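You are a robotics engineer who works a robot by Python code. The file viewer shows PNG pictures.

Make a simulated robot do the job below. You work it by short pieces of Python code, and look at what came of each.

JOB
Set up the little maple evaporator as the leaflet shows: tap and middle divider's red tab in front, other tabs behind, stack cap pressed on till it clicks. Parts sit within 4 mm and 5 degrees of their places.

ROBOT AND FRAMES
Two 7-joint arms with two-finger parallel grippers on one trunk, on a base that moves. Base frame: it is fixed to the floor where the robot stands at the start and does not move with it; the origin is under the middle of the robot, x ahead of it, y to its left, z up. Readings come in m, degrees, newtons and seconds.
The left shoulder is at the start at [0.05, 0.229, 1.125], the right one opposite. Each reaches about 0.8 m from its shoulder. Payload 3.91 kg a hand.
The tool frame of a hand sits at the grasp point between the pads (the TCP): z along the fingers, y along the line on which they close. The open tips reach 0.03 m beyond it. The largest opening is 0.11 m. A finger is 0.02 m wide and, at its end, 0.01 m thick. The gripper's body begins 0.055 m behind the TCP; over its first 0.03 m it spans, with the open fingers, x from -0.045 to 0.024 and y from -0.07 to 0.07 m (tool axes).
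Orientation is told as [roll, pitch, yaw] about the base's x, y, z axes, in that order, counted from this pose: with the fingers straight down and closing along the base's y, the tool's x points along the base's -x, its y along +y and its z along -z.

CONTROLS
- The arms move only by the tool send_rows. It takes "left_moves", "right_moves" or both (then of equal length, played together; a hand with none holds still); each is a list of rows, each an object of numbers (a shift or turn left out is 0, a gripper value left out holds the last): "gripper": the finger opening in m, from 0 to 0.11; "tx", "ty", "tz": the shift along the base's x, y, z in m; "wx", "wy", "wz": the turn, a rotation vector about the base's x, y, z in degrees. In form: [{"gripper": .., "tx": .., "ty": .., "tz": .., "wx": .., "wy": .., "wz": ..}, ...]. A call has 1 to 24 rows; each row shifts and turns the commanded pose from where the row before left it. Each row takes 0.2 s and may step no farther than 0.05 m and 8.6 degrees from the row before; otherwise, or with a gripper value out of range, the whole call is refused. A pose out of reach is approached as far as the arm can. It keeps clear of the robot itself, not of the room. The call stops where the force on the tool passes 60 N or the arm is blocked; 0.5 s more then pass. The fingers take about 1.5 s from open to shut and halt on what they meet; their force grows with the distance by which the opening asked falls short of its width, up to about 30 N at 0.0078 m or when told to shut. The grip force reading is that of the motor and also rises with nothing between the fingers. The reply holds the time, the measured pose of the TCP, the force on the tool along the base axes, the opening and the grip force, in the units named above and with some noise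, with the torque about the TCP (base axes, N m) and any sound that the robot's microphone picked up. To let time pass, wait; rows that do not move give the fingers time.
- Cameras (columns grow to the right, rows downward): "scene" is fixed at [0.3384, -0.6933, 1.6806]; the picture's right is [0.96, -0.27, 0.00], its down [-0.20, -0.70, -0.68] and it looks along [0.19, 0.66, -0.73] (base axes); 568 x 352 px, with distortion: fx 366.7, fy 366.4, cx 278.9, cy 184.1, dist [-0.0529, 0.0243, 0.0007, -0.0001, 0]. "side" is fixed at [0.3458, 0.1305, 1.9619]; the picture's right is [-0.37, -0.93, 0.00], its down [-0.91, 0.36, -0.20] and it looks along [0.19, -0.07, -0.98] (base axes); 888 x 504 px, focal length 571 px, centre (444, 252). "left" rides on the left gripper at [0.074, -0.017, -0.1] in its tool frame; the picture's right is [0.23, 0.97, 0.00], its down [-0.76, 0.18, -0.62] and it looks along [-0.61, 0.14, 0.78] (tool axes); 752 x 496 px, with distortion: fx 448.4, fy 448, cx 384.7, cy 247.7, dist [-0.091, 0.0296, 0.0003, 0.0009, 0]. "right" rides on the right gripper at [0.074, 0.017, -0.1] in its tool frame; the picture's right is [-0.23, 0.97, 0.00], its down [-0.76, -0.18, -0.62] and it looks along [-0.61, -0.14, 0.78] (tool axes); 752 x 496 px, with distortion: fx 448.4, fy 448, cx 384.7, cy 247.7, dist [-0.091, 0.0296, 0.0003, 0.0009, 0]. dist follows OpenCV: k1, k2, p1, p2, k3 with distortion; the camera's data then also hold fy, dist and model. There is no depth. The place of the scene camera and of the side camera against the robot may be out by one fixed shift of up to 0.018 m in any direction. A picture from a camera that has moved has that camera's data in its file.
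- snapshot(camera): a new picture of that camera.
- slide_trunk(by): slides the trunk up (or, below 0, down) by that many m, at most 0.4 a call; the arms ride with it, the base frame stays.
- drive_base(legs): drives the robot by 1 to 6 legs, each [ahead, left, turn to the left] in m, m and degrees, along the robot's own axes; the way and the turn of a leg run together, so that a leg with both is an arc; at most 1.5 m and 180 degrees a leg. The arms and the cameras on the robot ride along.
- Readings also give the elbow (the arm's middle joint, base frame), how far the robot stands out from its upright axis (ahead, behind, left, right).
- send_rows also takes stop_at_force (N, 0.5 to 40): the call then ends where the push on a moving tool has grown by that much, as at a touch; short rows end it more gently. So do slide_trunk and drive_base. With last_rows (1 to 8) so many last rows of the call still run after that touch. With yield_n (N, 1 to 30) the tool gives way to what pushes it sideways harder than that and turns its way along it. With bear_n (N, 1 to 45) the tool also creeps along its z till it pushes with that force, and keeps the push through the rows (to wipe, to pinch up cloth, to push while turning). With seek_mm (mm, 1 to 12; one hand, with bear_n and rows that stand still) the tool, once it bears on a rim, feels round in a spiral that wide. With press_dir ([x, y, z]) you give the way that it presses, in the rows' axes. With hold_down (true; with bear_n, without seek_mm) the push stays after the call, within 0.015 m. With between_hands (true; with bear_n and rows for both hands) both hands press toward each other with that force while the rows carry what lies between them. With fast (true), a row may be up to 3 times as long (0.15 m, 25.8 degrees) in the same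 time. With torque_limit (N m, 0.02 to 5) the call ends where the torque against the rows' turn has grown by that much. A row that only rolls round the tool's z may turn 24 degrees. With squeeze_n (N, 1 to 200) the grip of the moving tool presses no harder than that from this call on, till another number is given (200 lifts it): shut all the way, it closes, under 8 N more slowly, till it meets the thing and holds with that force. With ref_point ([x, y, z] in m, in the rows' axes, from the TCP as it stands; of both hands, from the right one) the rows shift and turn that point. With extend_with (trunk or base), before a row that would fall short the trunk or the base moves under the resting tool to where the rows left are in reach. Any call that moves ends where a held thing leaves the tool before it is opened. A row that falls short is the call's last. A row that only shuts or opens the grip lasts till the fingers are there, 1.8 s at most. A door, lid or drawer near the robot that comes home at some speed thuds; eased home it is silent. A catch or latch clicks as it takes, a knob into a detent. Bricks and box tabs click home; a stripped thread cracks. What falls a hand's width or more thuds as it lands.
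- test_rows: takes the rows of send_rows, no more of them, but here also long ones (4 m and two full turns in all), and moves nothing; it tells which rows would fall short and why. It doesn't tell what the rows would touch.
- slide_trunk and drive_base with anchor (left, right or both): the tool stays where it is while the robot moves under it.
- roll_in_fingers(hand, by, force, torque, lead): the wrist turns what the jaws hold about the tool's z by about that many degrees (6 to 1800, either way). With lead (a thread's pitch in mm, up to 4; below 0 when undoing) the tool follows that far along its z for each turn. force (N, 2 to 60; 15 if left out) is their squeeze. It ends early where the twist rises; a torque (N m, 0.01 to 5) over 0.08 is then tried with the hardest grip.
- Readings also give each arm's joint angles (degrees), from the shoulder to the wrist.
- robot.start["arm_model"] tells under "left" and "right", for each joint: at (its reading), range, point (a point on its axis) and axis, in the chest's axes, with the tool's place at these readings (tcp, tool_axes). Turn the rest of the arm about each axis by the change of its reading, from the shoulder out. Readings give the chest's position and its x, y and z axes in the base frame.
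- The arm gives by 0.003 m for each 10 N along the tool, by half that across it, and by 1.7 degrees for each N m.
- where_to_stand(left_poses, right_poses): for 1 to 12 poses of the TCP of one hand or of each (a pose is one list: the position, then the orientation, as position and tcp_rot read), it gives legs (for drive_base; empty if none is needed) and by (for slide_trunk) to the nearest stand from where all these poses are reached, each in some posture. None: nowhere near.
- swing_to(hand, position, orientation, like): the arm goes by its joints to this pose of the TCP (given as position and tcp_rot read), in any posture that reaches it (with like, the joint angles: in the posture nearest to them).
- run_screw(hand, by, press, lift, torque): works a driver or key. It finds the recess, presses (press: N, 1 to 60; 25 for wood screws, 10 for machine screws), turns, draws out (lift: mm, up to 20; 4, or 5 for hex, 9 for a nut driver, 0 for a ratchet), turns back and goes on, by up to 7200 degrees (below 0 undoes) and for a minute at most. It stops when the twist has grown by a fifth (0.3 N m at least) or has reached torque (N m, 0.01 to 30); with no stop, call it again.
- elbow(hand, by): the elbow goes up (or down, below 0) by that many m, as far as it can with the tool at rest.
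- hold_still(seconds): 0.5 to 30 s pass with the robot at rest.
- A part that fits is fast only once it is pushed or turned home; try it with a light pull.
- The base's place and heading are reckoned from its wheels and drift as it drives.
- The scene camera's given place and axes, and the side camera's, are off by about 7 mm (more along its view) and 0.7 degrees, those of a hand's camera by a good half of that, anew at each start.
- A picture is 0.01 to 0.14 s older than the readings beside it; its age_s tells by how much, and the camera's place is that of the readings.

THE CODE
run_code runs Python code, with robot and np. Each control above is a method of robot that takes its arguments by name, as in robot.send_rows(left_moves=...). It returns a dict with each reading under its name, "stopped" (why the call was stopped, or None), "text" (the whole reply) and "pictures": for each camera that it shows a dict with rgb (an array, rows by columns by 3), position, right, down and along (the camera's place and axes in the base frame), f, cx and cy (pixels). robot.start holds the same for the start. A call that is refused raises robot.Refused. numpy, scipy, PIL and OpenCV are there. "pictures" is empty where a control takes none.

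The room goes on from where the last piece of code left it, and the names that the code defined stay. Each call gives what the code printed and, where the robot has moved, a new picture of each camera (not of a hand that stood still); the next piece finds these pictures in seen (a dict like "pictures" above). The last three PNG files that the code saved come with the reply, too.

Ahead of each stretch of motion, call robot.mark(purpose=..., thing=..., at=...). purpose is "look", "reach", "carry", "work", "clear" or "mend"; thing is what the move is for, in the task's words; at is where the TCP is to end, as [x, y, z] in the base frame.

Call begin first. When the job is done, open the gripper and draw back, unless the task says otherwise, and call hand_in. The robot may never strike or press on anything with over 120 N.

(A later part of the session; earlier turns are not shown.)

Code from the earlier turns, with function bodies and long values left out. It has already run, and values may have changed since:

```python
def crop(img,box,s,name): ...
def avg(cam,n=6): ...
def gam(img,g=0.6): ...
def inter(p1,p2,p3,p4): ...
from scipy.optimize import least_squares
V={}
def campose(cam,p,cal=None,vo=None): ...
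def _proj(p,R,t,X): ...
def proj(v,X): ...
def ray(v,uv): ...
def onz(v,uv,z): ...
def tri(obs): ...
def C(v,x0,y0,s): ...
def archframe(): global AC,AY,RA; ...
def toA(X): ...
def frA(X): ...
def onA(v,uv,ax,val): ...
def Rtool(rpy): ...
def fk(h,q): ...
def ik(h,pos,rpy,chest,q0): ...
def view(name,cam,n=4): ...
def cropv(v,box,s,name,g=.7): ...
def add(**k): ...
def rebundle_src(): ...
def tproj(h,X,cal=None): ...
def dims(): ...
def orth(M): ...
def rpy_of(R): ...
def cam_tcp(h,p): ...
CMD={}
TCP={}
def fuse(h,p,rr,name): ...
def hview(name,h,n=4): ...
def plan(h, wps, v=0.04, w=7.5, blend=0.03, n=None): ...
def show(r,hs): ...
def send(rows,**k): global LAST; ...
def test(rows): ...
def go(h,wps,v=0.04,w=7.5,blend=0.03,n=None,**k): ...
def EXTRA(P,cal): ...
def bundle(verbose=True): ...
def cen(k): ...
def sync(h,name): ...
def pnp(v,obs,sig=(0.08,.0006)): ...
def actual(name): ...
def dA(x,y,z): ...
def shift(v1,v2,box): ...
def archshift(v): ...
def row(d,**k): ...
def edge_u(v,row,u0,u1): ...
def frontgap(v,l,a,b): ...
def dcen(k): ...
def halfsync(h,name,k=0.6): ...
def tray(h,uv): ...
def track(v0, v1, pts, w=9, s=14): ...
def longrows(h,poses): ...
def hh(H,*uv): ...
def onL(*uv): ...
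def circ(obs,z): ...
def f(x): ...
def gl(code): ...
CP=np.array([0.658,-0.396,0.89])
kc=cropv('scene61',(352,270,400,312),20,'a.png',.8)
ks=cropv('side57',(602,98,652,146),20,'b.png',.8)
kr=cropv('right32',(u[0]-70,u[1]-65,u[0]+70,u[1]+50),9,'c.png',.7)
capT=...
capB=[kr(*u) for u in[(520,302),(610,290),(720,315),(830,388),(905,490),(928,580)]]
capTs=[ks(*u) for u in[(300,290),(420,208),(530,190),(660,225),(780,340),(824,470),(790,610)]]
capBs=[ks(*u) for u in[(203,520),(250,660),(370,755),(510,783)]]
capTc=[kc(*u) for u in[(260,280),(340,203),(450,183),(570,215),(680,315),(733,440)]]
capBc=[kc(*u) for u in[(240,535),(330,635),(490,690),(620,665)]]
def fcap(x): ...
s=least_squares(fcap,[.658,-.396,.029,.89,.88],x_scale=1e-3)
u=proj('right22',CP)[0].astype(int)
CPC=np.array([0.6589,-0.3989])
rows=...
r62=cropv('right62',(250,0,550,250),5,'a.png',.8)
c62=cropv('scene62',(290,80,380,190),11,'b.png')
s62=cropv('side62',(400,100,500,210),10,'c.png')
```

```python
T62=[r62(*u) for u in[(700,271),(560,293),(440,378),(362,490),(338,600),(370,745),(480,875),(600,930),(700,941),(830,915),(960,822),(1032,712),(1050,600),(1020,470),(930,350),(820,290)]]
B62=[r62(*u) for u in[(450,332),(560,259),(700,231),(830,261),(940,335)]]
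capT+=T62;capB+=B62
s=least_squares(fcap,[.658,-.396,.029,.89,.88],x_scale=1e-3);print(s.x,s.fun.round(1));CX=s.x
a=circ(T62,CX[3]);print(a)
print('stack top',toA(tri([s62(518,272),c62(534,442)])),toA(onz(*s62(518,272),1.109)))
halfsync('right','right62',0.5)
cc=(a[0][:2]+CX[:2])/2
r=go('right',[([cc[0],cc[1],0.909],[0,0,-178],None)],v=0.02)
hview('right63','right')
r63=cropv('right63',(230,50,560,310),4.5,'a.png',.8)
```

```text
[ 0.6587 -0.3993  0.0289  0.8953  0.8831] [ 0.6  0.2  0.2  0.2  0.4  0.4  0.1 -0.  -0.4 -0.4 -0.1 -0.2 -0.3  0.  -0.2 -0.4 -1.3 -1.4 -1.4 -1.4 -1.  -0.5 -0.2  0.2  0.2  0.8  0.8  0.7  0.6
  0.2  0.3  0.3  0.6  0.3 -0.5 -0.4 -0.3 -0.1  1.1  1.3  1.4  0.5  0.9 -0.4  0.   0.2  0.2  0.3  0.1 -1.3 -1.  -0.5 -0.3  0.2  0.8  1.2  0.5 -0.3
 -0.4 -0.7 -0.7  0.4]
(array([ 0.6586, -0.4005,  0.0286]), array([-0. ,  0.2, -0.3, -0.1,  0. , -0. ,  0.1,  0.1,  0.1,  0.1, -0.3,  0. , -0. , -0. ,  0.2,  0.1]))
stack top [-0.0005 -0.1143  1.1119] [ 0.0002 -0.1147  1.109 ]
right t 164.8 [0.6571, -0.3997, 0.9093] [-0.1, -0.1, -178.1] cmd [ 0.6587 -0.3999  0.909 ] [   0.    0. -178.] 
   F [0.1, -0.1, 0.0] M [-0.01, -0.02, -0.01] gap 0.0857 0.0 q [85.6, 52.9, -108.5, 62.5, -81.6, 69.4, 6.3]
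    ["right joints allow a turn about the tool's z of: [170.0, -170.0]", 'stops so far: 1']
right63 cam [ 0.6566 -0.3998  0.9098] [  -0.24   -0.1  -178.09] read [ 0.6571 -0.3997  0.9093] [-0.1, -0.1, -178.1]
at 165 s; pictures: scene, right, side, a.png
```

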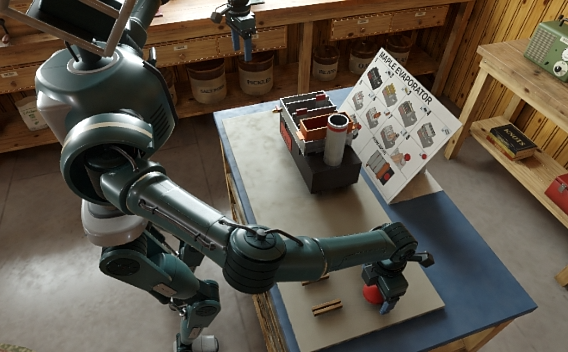

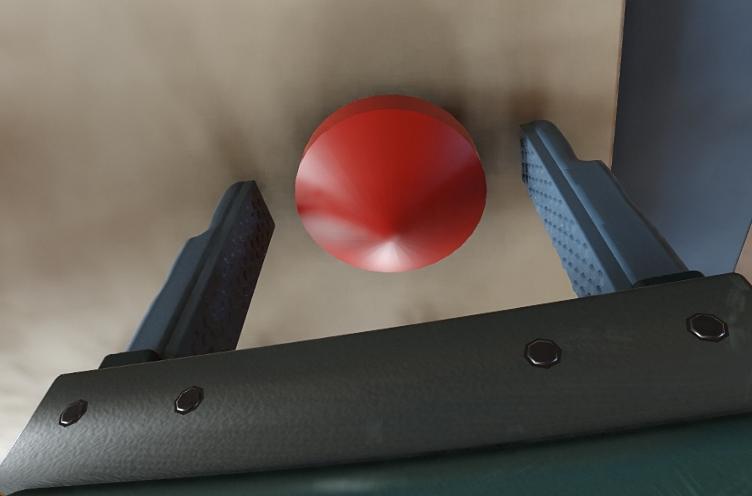

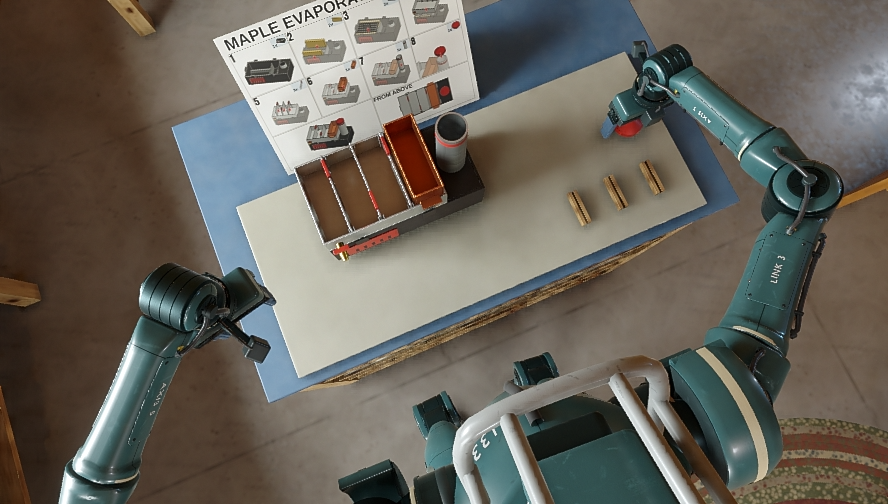

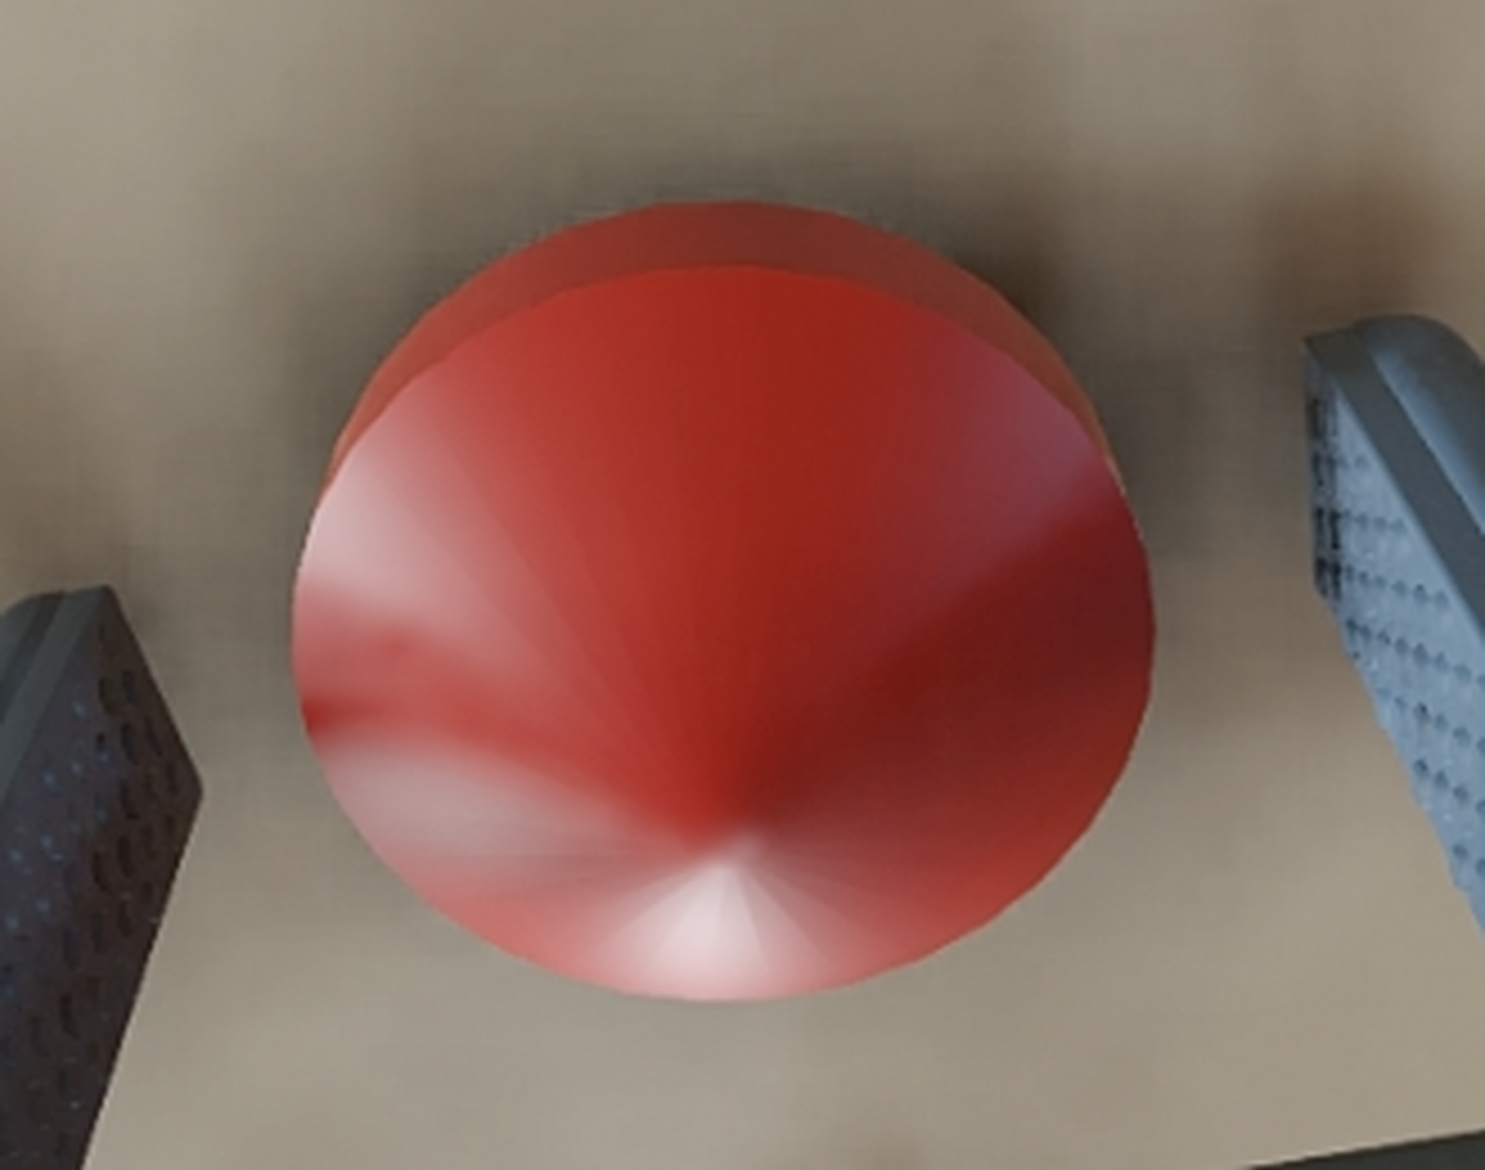

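```python
U63=[(730,265),(560,295),(420,375),(325,495),(292,630),(322,755),(430,905),(580,983),(730,1000),(900,968),(1060,862),(1135,740),(1155,625),(1125,495),(1030,368),(880,286)]
T63=[r63(*u) for u in U63]
p,R=TCP['right63']
for z in(.893,.895): a=circ(T63,z);print(a,R.T@(np.r_[a[0][:2],z]-p))
if np.linalg.norm(a[0][:2]-p[:2])<0.0035:
    send({'right':[{'gripper':0.0}]})
    hview('right64','right')
    r64=cropv('right64',(230,50,560,310),4.5,'a.png',.8)
```

```text
(array([ 0.6567, -0.4006,  0.0291]), array([ 0. , -0. , -0. ,  0. ,  0. , -0.4,  0.1,  0.3, -0. ,  0. , -0.1, -0.2, -0.1, -0.1,  0.2,  0.2])) [-0.0001  0.0009  0.0165]
(array([ 0.658 , -0.4008,  0.0286]), array([ 0. , -0. , -0. ,  0. ,  0. , -0.4,  0.1,  0.3, -0. ,  0. , -0. , -0.2, -0.1, -0.1,  0.2,  0.2])) [0.0011 0.0011 0.0145]
right t 166.1 [0.6573, -0.3995, 0.9095] [-0.1, -0.1, -178.1] cmd [ 0.6587 -0.3999  0.909 ] [   0.    0. -178.] 
   F [0.2, -0.1, 0.1] M [-0.02, 0.02, 0.0] gap 0.0568 29.8 q [85.6, 52.9, -108.4, 62.5, -81.7, 69.4, 6.3]
    ['left_mean force: [0.15, 0.11, -0.03]', 'right_mean force: [-0.1, 0.24, 0.03]', "right joints allow a turn about the tool's z of: [170.0, -170.0]", 'stops so far: 1']
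right64 cam [ 0.6567 -0.3997  0.9099] [  -0.25   -0.06 -178.08] read [ 0.6573 -0.3995  0.9095] [-0.1, -0.1, -178.1]
at 166 s; pictures: scene, right, side, a.png
```

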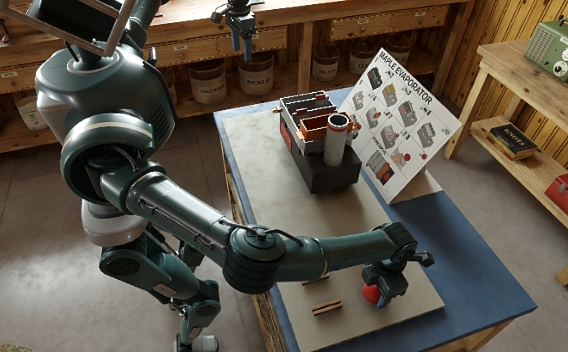

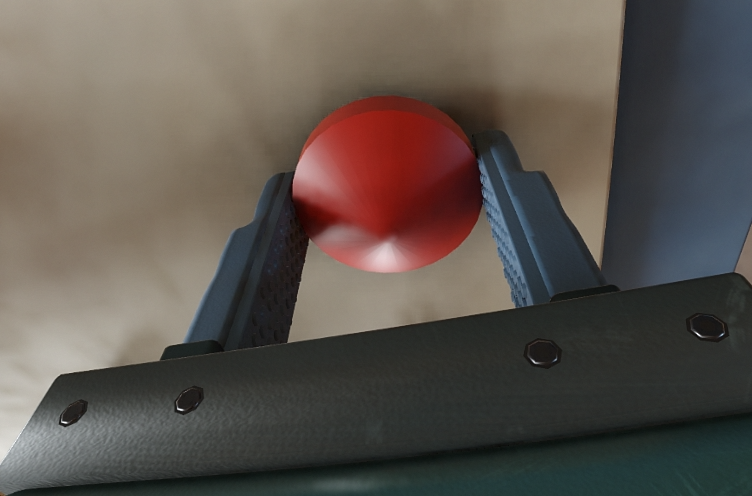

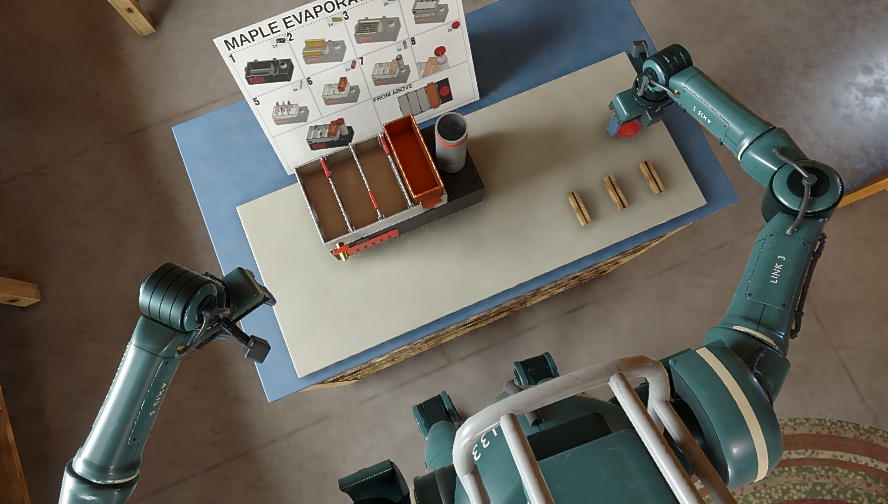

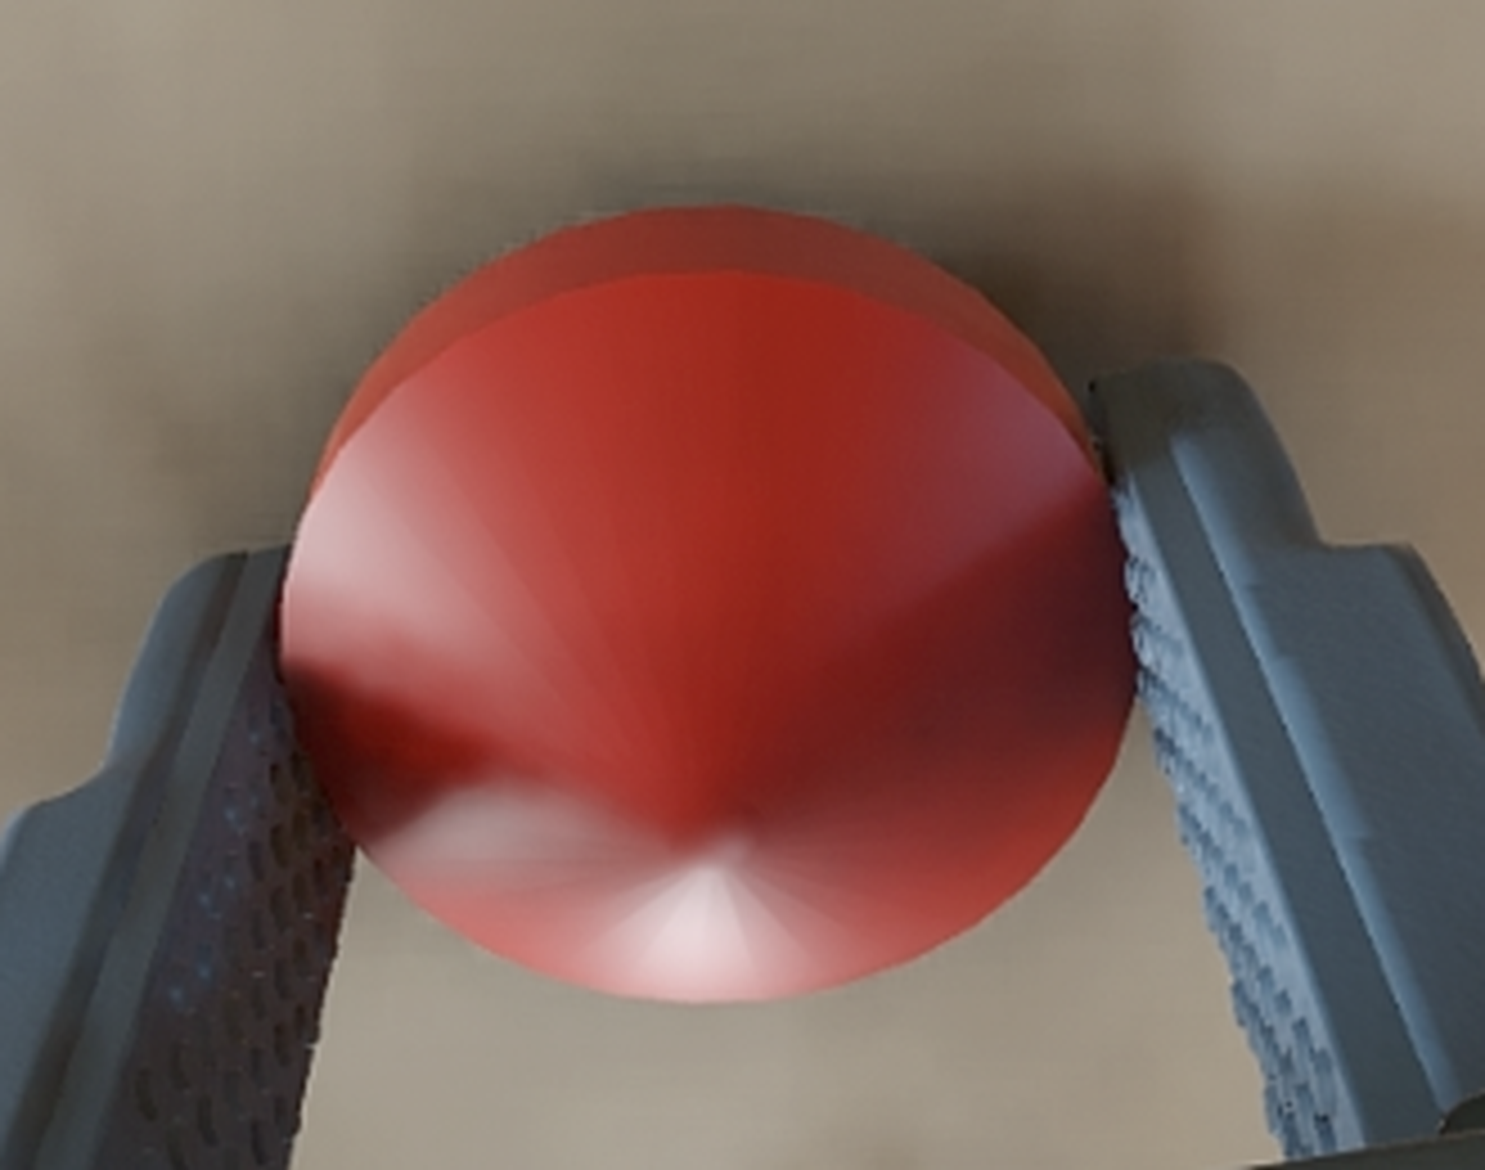

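```python
p,R=TCP['right64']
U64=[(715,269),(545,300),(405,380),(312,498),(281,630),(357,845),(470,945),(580,987),(715,1003),(885,971),(1045,865),(1120,742),(1015,372),(865,290)]
a=circ([r64(*u) for u in U64],.895);print(a)
CV=R.T@(np.r_[a[0][:2],.895]-p);CVB=R.T@(np.r_[a[0][:2],.871]-p);print(CV,CVB)
STK=frA([-0.0002,-0.115,1.109])
tg=np.r_[STK[:2],1.121]-Rtool([0,0,-178])@CVB;print(tg)
robot.mark(purpose="carry",thing="stack cap",at=[float(tg[0]),float(tg[1]),1.147])
rows=plan('right',[([0.66,-0.385,1.02],None,None),([0.675,-0.20,1.18],None,None),(tg+[0,0,0.022],None,None),(tg,None,None)],v=0.038,blend=0.03)
print(len(rows),test({'right':rows})['text'])
send({'right':rows})
hview('right65','right');view('side65','side');view('scene65','scene')
r65=cropv('right65',(230,0,560,300),4.5,'a.png',.8)
c65=cropv('scene65',(300,70,380,170),11,'b.png')
s65=cropv('side65',(400,70,500,190),10,'c.png')
```

```text
(array([ 0.6579, -0.3996,  0.0286]), array([ 0. , -0.1, -0.1, -0. , -0.1, -0.1,  0.3,  0.1,  0. , -0. , -0.1, -0.2,  0.2,  0.2]))
[0.001  0.0001 0.0147] [0.001  0.0002 0.0387]
[ 0.6868 -0.0303  1.1597]
17 every row is in reach
right t 169.9 [0.6853, -0.0281, 1.1592] [-0.1, 0.0, -178.1] cmd [ 0.6868 -0.0303  1.1597] [   0.    0. -178.] 
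   F [-0.7, 0.5, 0.1] M [0.0, -0.01, 0.01] gap 0.0568 30.3 q [108.5, 12.8, -99.0, 60.7, -71.8, 94.6, 45.2]
    ["right joints allow a turn about the tool's z of: [130.0, -210.0]", 'stops so far: 1']
right65 cam [ 0.6841 -0.0303  1.1577] [  -0.18    0.01 -178.02] read [ 0.6853 -0.0281  1.1592] [-0.1, 0.0, -178.1]
at 170 s; pictures: scene, right, side, a.png, b.png, c.png
```

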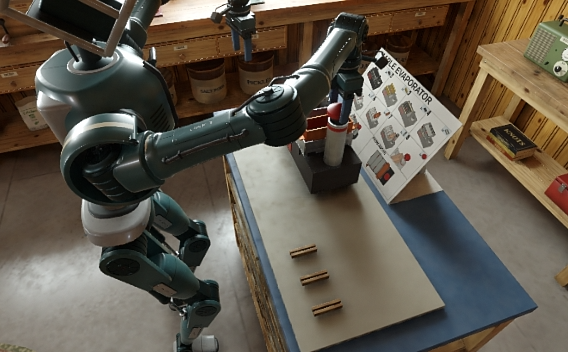

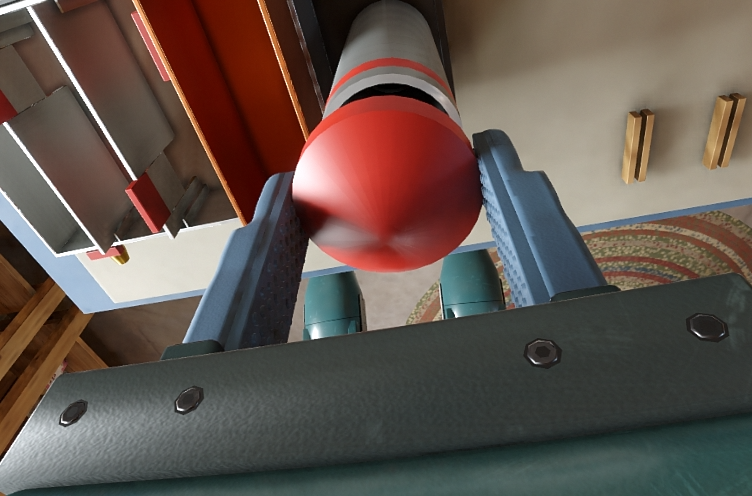

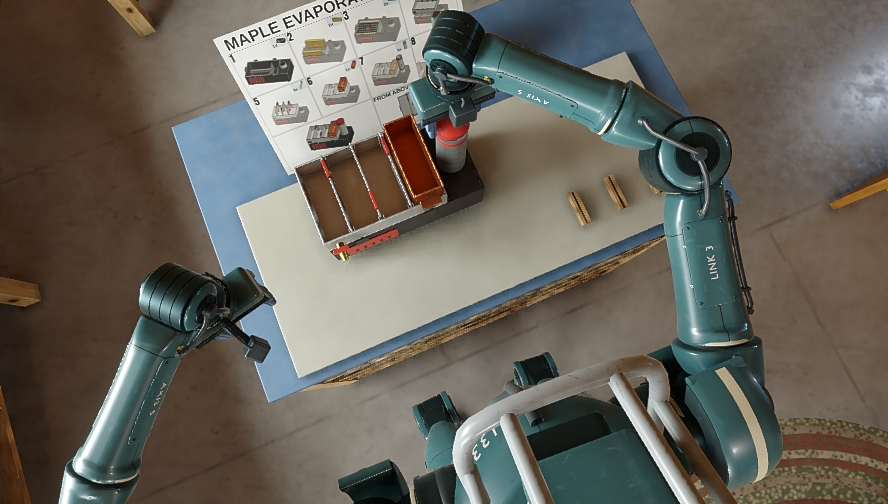

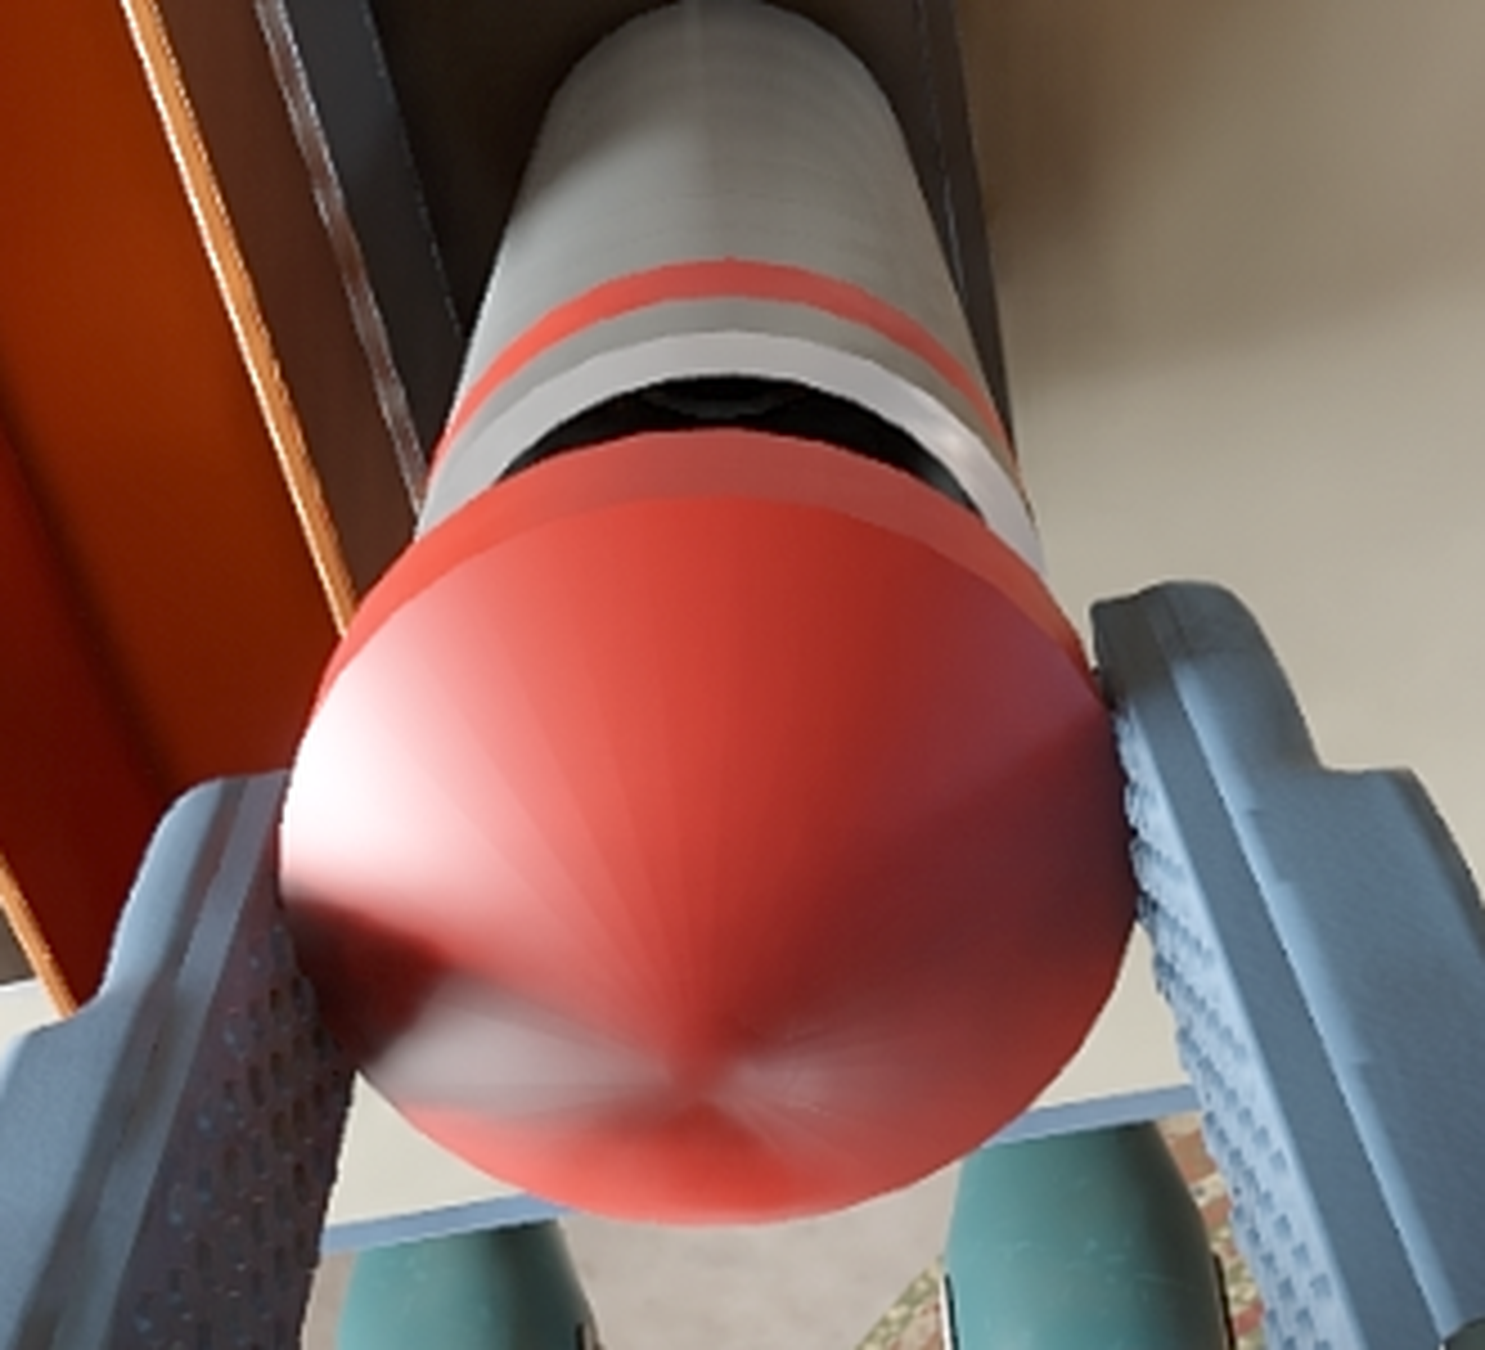

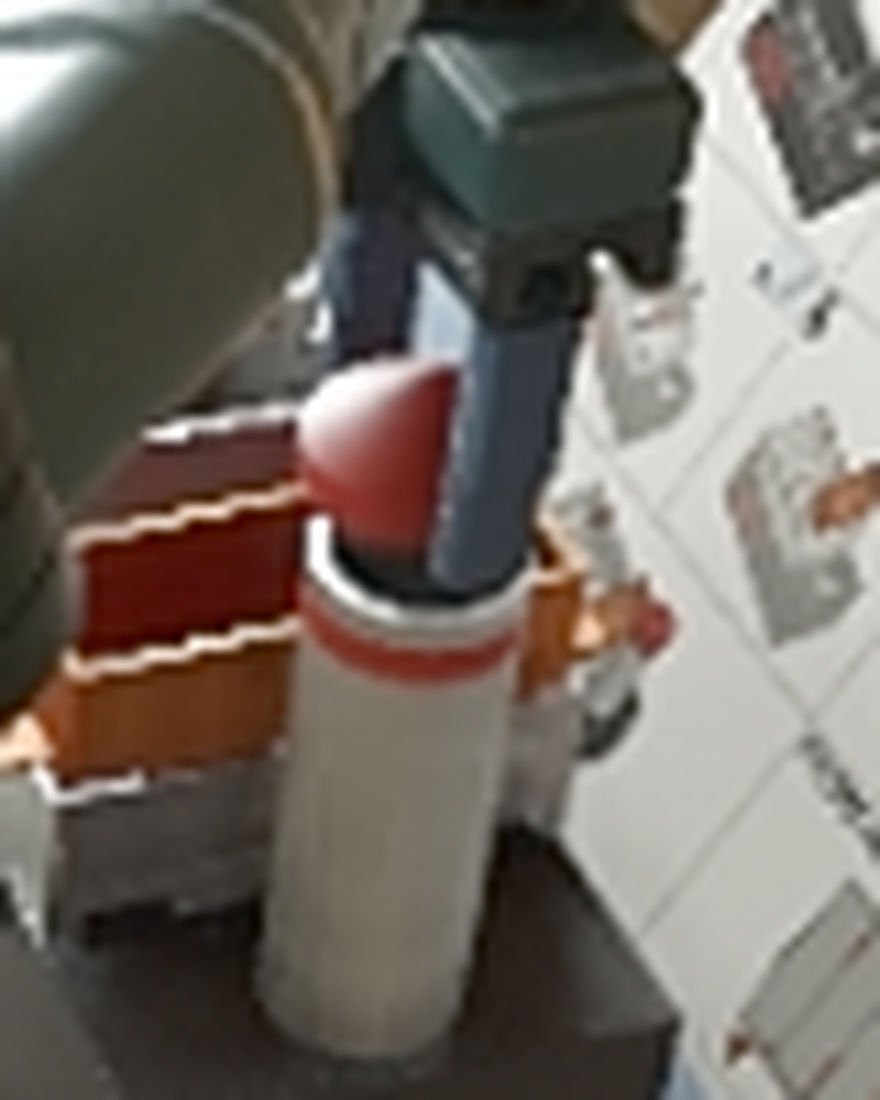

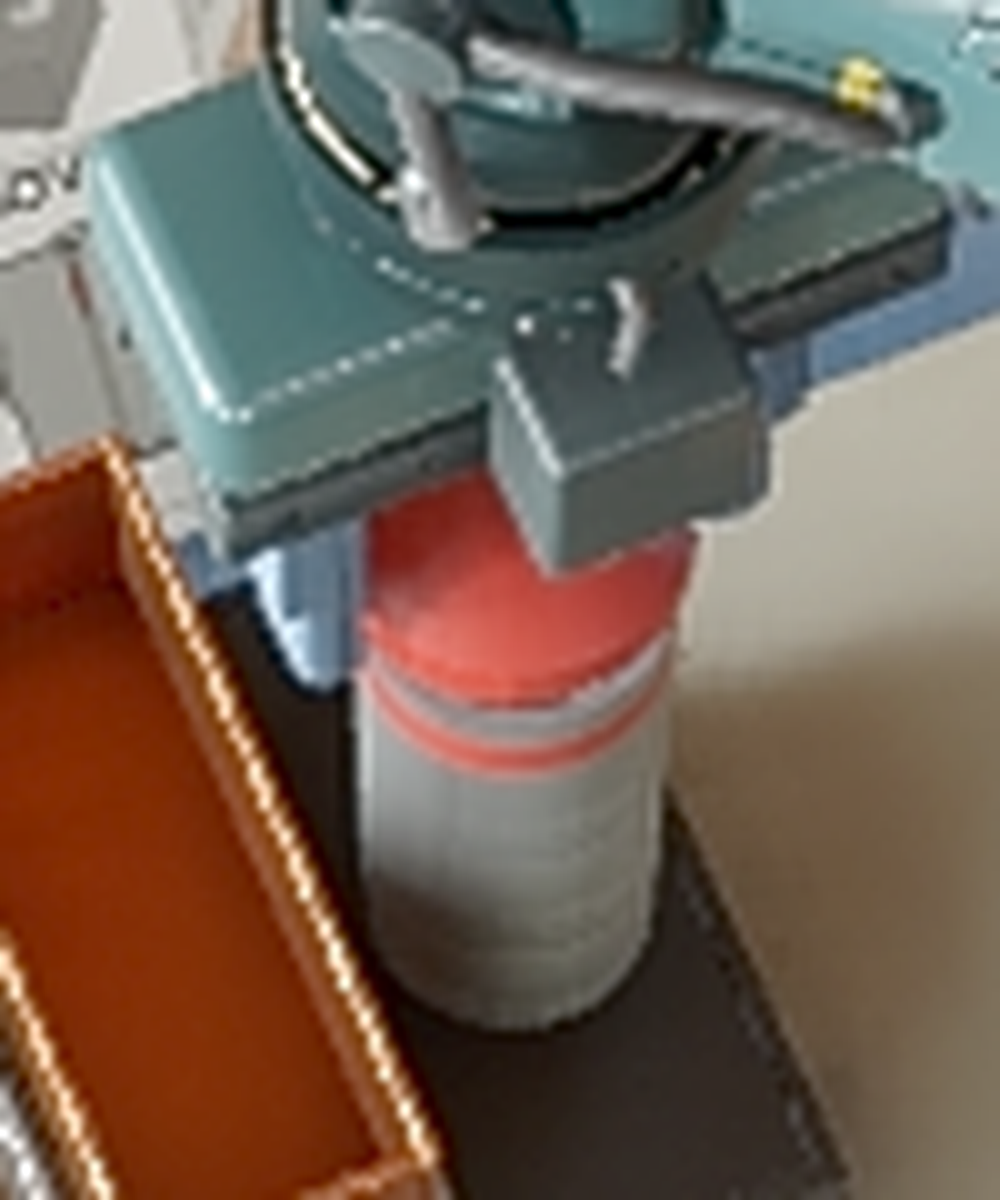

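```python
def circr(sets,z):
    Ps=[(np.array([onz(v,uv,z)[:2] for v,uv in o]),rad) for o,rad in sets]
    s=least_squares(lambda x:np.concatenate([np.linalg.norm(P-x,axis=1)-rad for P,rad in Ps]),STK[:2],x_scale=1e-3);return s.x,(s.fun*1e3).round(1)
in65=[r65(*u) for u in[(497,485),(560,427),(640,389),(730,374),(820,388),(905,435),(980,517)]]
out65=[r65(*u) for u in[(470,445),(540,386),(630,345),(730,330),(830,346),(920,392),(995,465)]]
p,R=TCP['right65'];cb_=p+R@CVB;print(cb_)
for z in(1.108,1.109,1.11):
    a=circr([(in65,.023),(out65,.026)],z);print(z,a,a[0]-cb_[:2])
print('foot',circr([([r65(*u) for u in[(570,72),(620,27),(800,15),(860,58)]],.026)],.97))
print('side cap',circr([([s65(*u) for u in[(365,635),(420,688),(510,712),(600,688),(665,635),(698,560)]],.0286)],cb_[2]+.012), onz(*s62(518,272),1.109))
```

```text
[ 0.6857 -0.0293  1.1197]
1.108 (array([ 0.6863, -0.0307]), array([-0.3, -0.2, -0.2, -0. ,  0. , -0.2, -0.1,  0.2,  0.1,  0.1,  0.2,  0.2, -0. , -0. ])) [ 0.0006 -0.0014]
1.109 (array([ 0.6866, -0.0307]), array([-0.3, -0.2, -0.2,  0. ,  0. , -0.2, -0.1,  0.2,  0.1,  0.2,  0.3,  0.2, -0. , -0.1])) [ 0.0009 -0.0014]
1.11 (array([ 0.6869, -0.0307]), array([-0.3, -0.2, -0.1,  0.1,  0.1, -0.2, -0.2,  0.1,  0.1,  0.2,  0.3,  0.2, -0. , -0.1])) [ 0.0012 -0.0015]
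foot (array([ 0.6869, -0.0313]), array([ 0. , -0. , -0.1,  0.1]))
side cap (array([ 0.6846, -0.0278]), array([-0.4,  0.3,  0.4, -0.3, -0.2,  0.1])) [ 0.6882 -0.0301  1.109 ]
at 170 s; pictures: none, as the robot has not moved
```

```python
p0=CMD['right'][0].copy()
r=go('right',[(p0+[0.0013,-0.0014,-0.0075],None,None)],n=3,stop_at_force=4)
hview('right66','right');view('side66','side');view('scene66','scene')
r66=cropv('right66',(300,40,480,150),8,'a.png',.8)
c66=cropv('scene66',(300,70,380,170),11,'b.png')
s66=cropv('side66',(400,70,500,190),10,'c.png')
```

```text
right t 170.8 [0.6867, -0.0306, 1.1522] [-0.1, -0.1, -178.0] cmd [ 0.6881 -0.0317  1.1522] [   0.    0. -178.] 
   F [-0.2, -0.1, -0.4] M [-0.01, -0.01, 0.02] gap 0.0568 30.3 q [107.8, 13.0, -99.2, 60.8, -72.2, 94.0, 44.9]
    ["right joints allow a turn about the tool's z of: [130.0, -210.0]", 'stops so far: 1']
right66 cam [ 0.6869 -0.0312  1.1525] [  -0.2    -0.04 -178.03] read [ 0.6867 -0.0306  1.1522] [-0.1, -0.1, -178.0]
at 171 s; pictures: scene, right, side, a.png, b.png, c.png
```

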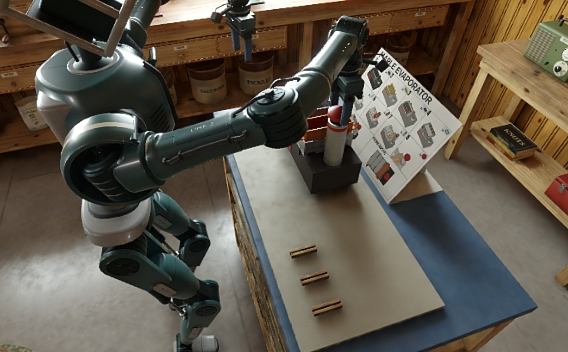

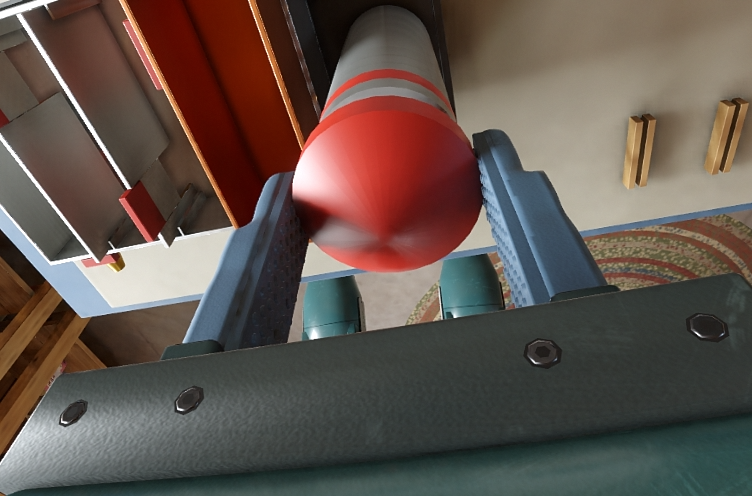

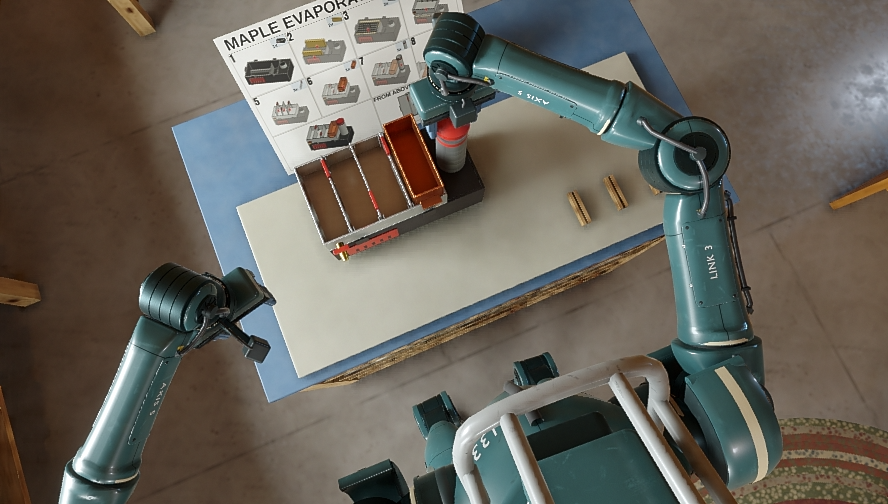

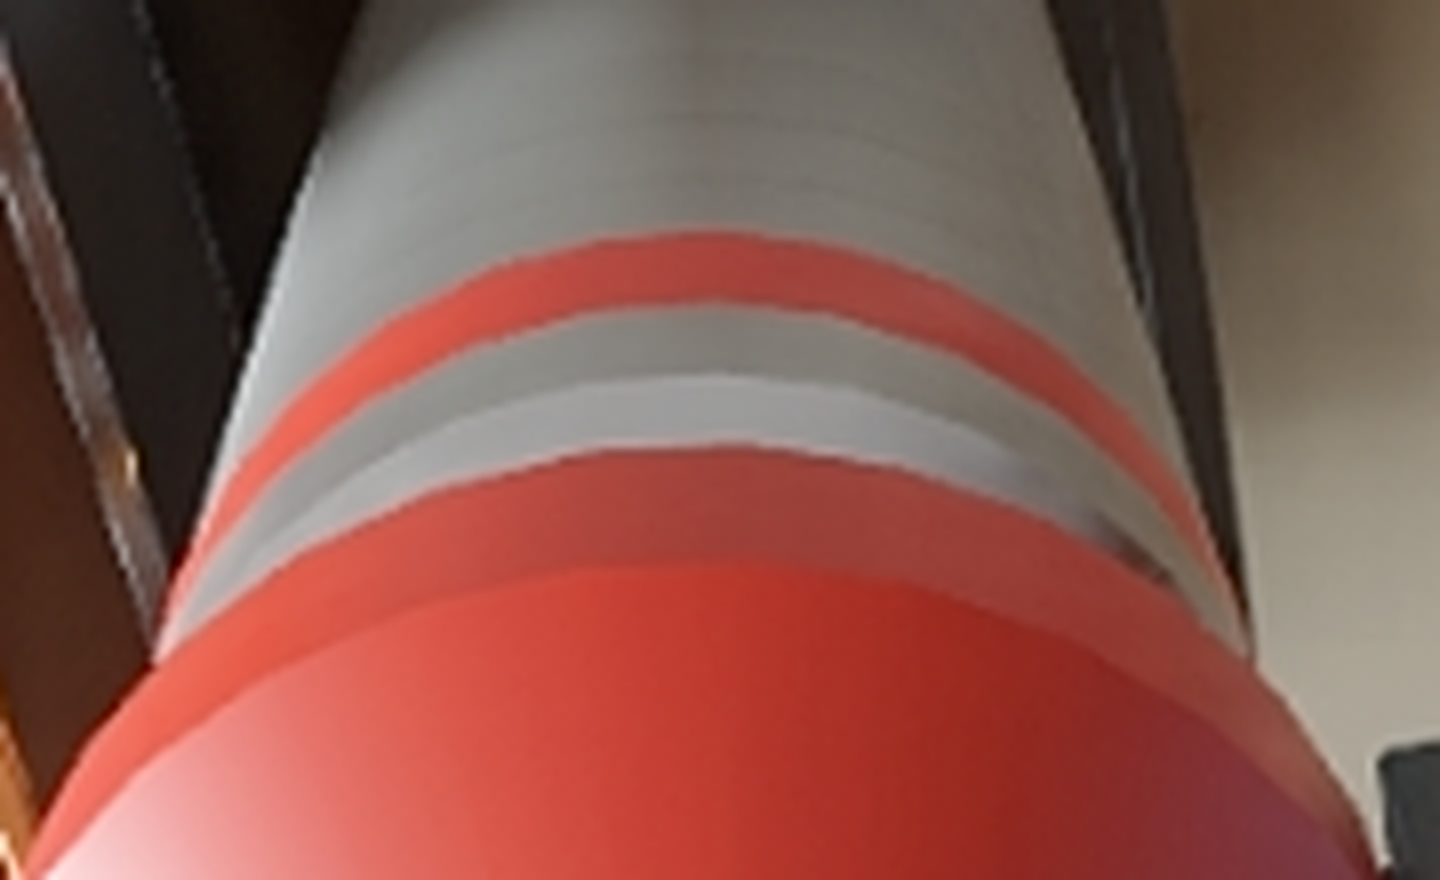

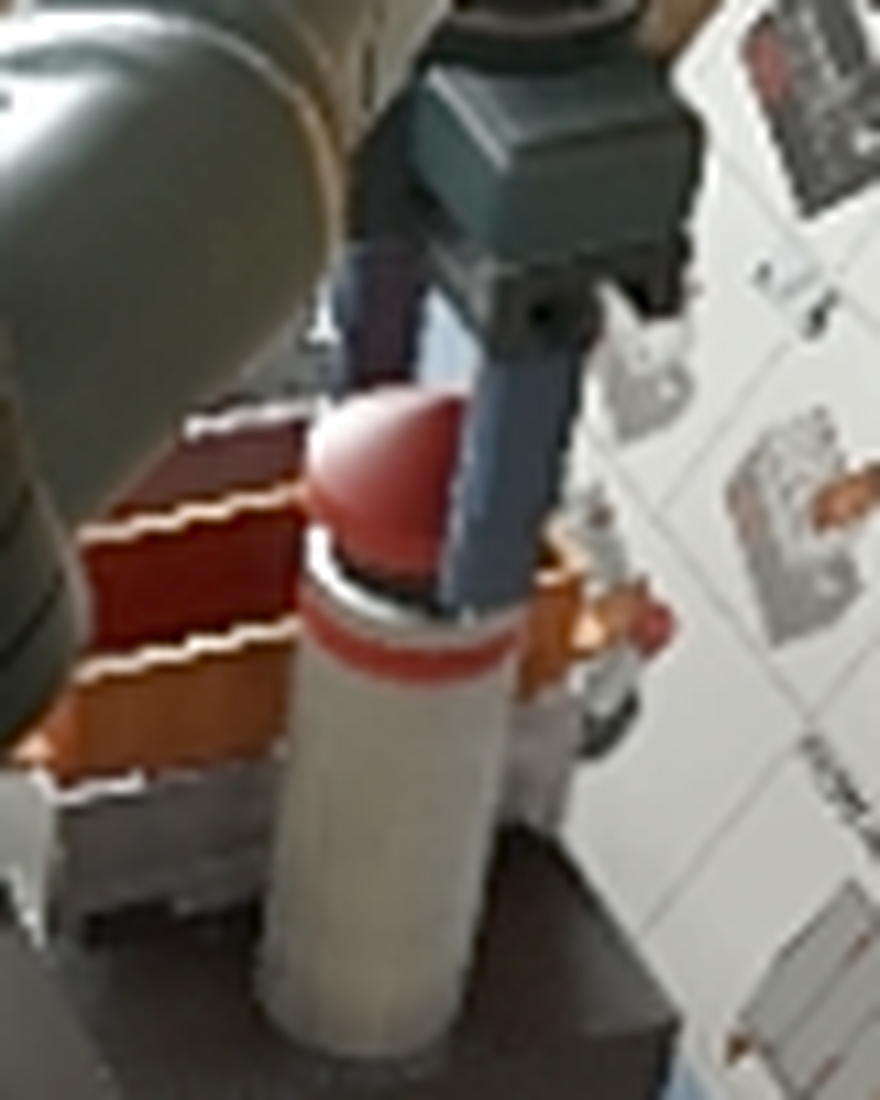

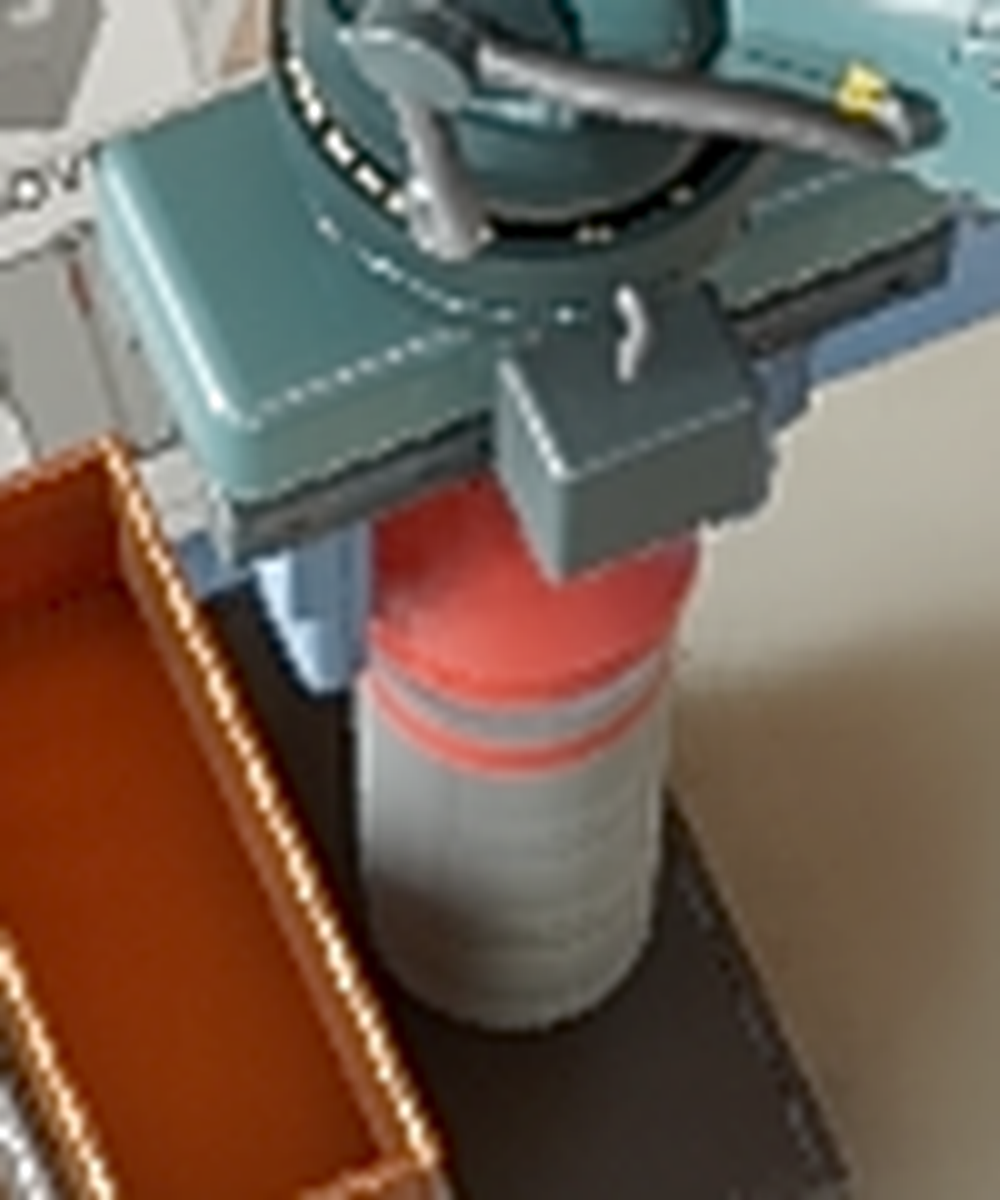

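```python
out66=[r66(*u) for u in[(300,520),(400,452),(500,410),(600,384),(715,373),(830,385),(930,413),(1020,458),(1100,512),(1172,580)]]
p,R=TCP['right66'];cb_=p+R@CVB;print(cb_)
a=circr([(out66,.0261)],1.109);off=a[0]-cb_[:2];print(a,off)
if np.linalg.norm(off)<0.0012:
    robot.mark(purpose="work",thing="stack cap",at=[0.6868,-0.0306,1.1355])
    p0=CMD['right'][0].copy()
    r=go('right',[(p0+np.r_[off*.6,-0.003],None,None),(p0+np.r_[off*.6,-0.019],None,None)],v=0.0025,blend=0.001,stop_at_force=5)
    print(r['text'])
    hview('right67','right');view('side67','side');view('scene67','scene')
    r67=cropv('right67',(230,0,560,300),4.5,'a.png',.8)
    c67=cropv('scene67',(300,70,380,170),11,'b.png')
    s67=cropv('side67',(400,70,500,190),10,'c.png')
```

```text
[ 0.6878 -0.031   1.1136]
(array([ 0.6866, -0.0309]), array([-0. , -0. , -0.1, -0. ,  0.1,  0.1,  0.1, -0.1, -0.1, -0. ])) [-0.0011  0.0001]
right t 173.3 [0.6868, -0.0298, 1.1401] [-0.1, -0.1, -178.1] cmd [ 0.6868 -0.0298  1.1401] [  -0.1   -0.1 -178.1] 
   F [-0.3, -1.0, 0.9] M [-0.01, 0.02, -0.01] gap 0.0568 29.8 q [106.6, 13.2, -99.6, 61.6, -72.9, 92.7, 45.3]
    ["right joints allow a turn about the tool's z of: [130.0, -210.0]", 'stops so far: 1', "stopped in row 10 (right hand): the force on the tool changed by as much as was asked; the commanded pose now lies on the row's line, as far along as the tool got"]
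clock: 173.3
left_position: [0.5203, 0.3589, 1.1506]
left_tcp_rot: [-0.2, 0.1, 15.1]
left_wrist_force: [0.0, -0.7, -0.8]
left_moment: [-0.02, 0.01, -0.01]
left_finger_gap: 0.0693
left_finger_force: 0.1
left_joint angles: [116.6, 68.2, -99.4, 112.7, -74.8, 100.3, -119.9]
left_elbow: [0.2992, 0.5527, 1.2829]
right_position: [0.6868, -0.0298, 1.1401]
right_tcp_rot: [-0.1, -0.1, -178.1]
right_wrist_force: [-0.3, -1.0, 0.9]
right_moment: [-0.01, 0.02, -0.01]
right_finger_gap: 0.0568
right_finger_force: 29.8
right_joint angles: [106.6, 13.2, -99.6, 61.6, -72.9, 92.7, 45.3]
right_elbow: [0.4672, -0.2374, 1.3086]
right joints allow a turn about the tool's z of: [130.0, -210.0]
trunk travel left (down, up): [-0.444, 0.059]
robot x, y, heading: [0.1278, 0.0461, -0.3]
stands out: [0.662, 0.295, 0.574, 0.349]
chest position: [0.1269, 0.0447, 1.2232]
chest axes: [[1.0, -0.0032, 0.0001], [0.0032, 1.0, 0.0], [-0.0001, 0.0, 1.0]]
stops so far: 1
stopped in row 10 (right hand): the force on the tool changed by as much as was asked; the commanded pose now lies on the row's line, as far along as the tool got
right67 cam [ 0.6875 -0.0314  1.1384] [  -0.24   -0.06 -178.16] read [ 0.6868 -0.0298  1.1401] [-0.1, -0.1, -178.1]
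at 173 s; pictures: scene, right, side, a.png, b.png, c.png
```

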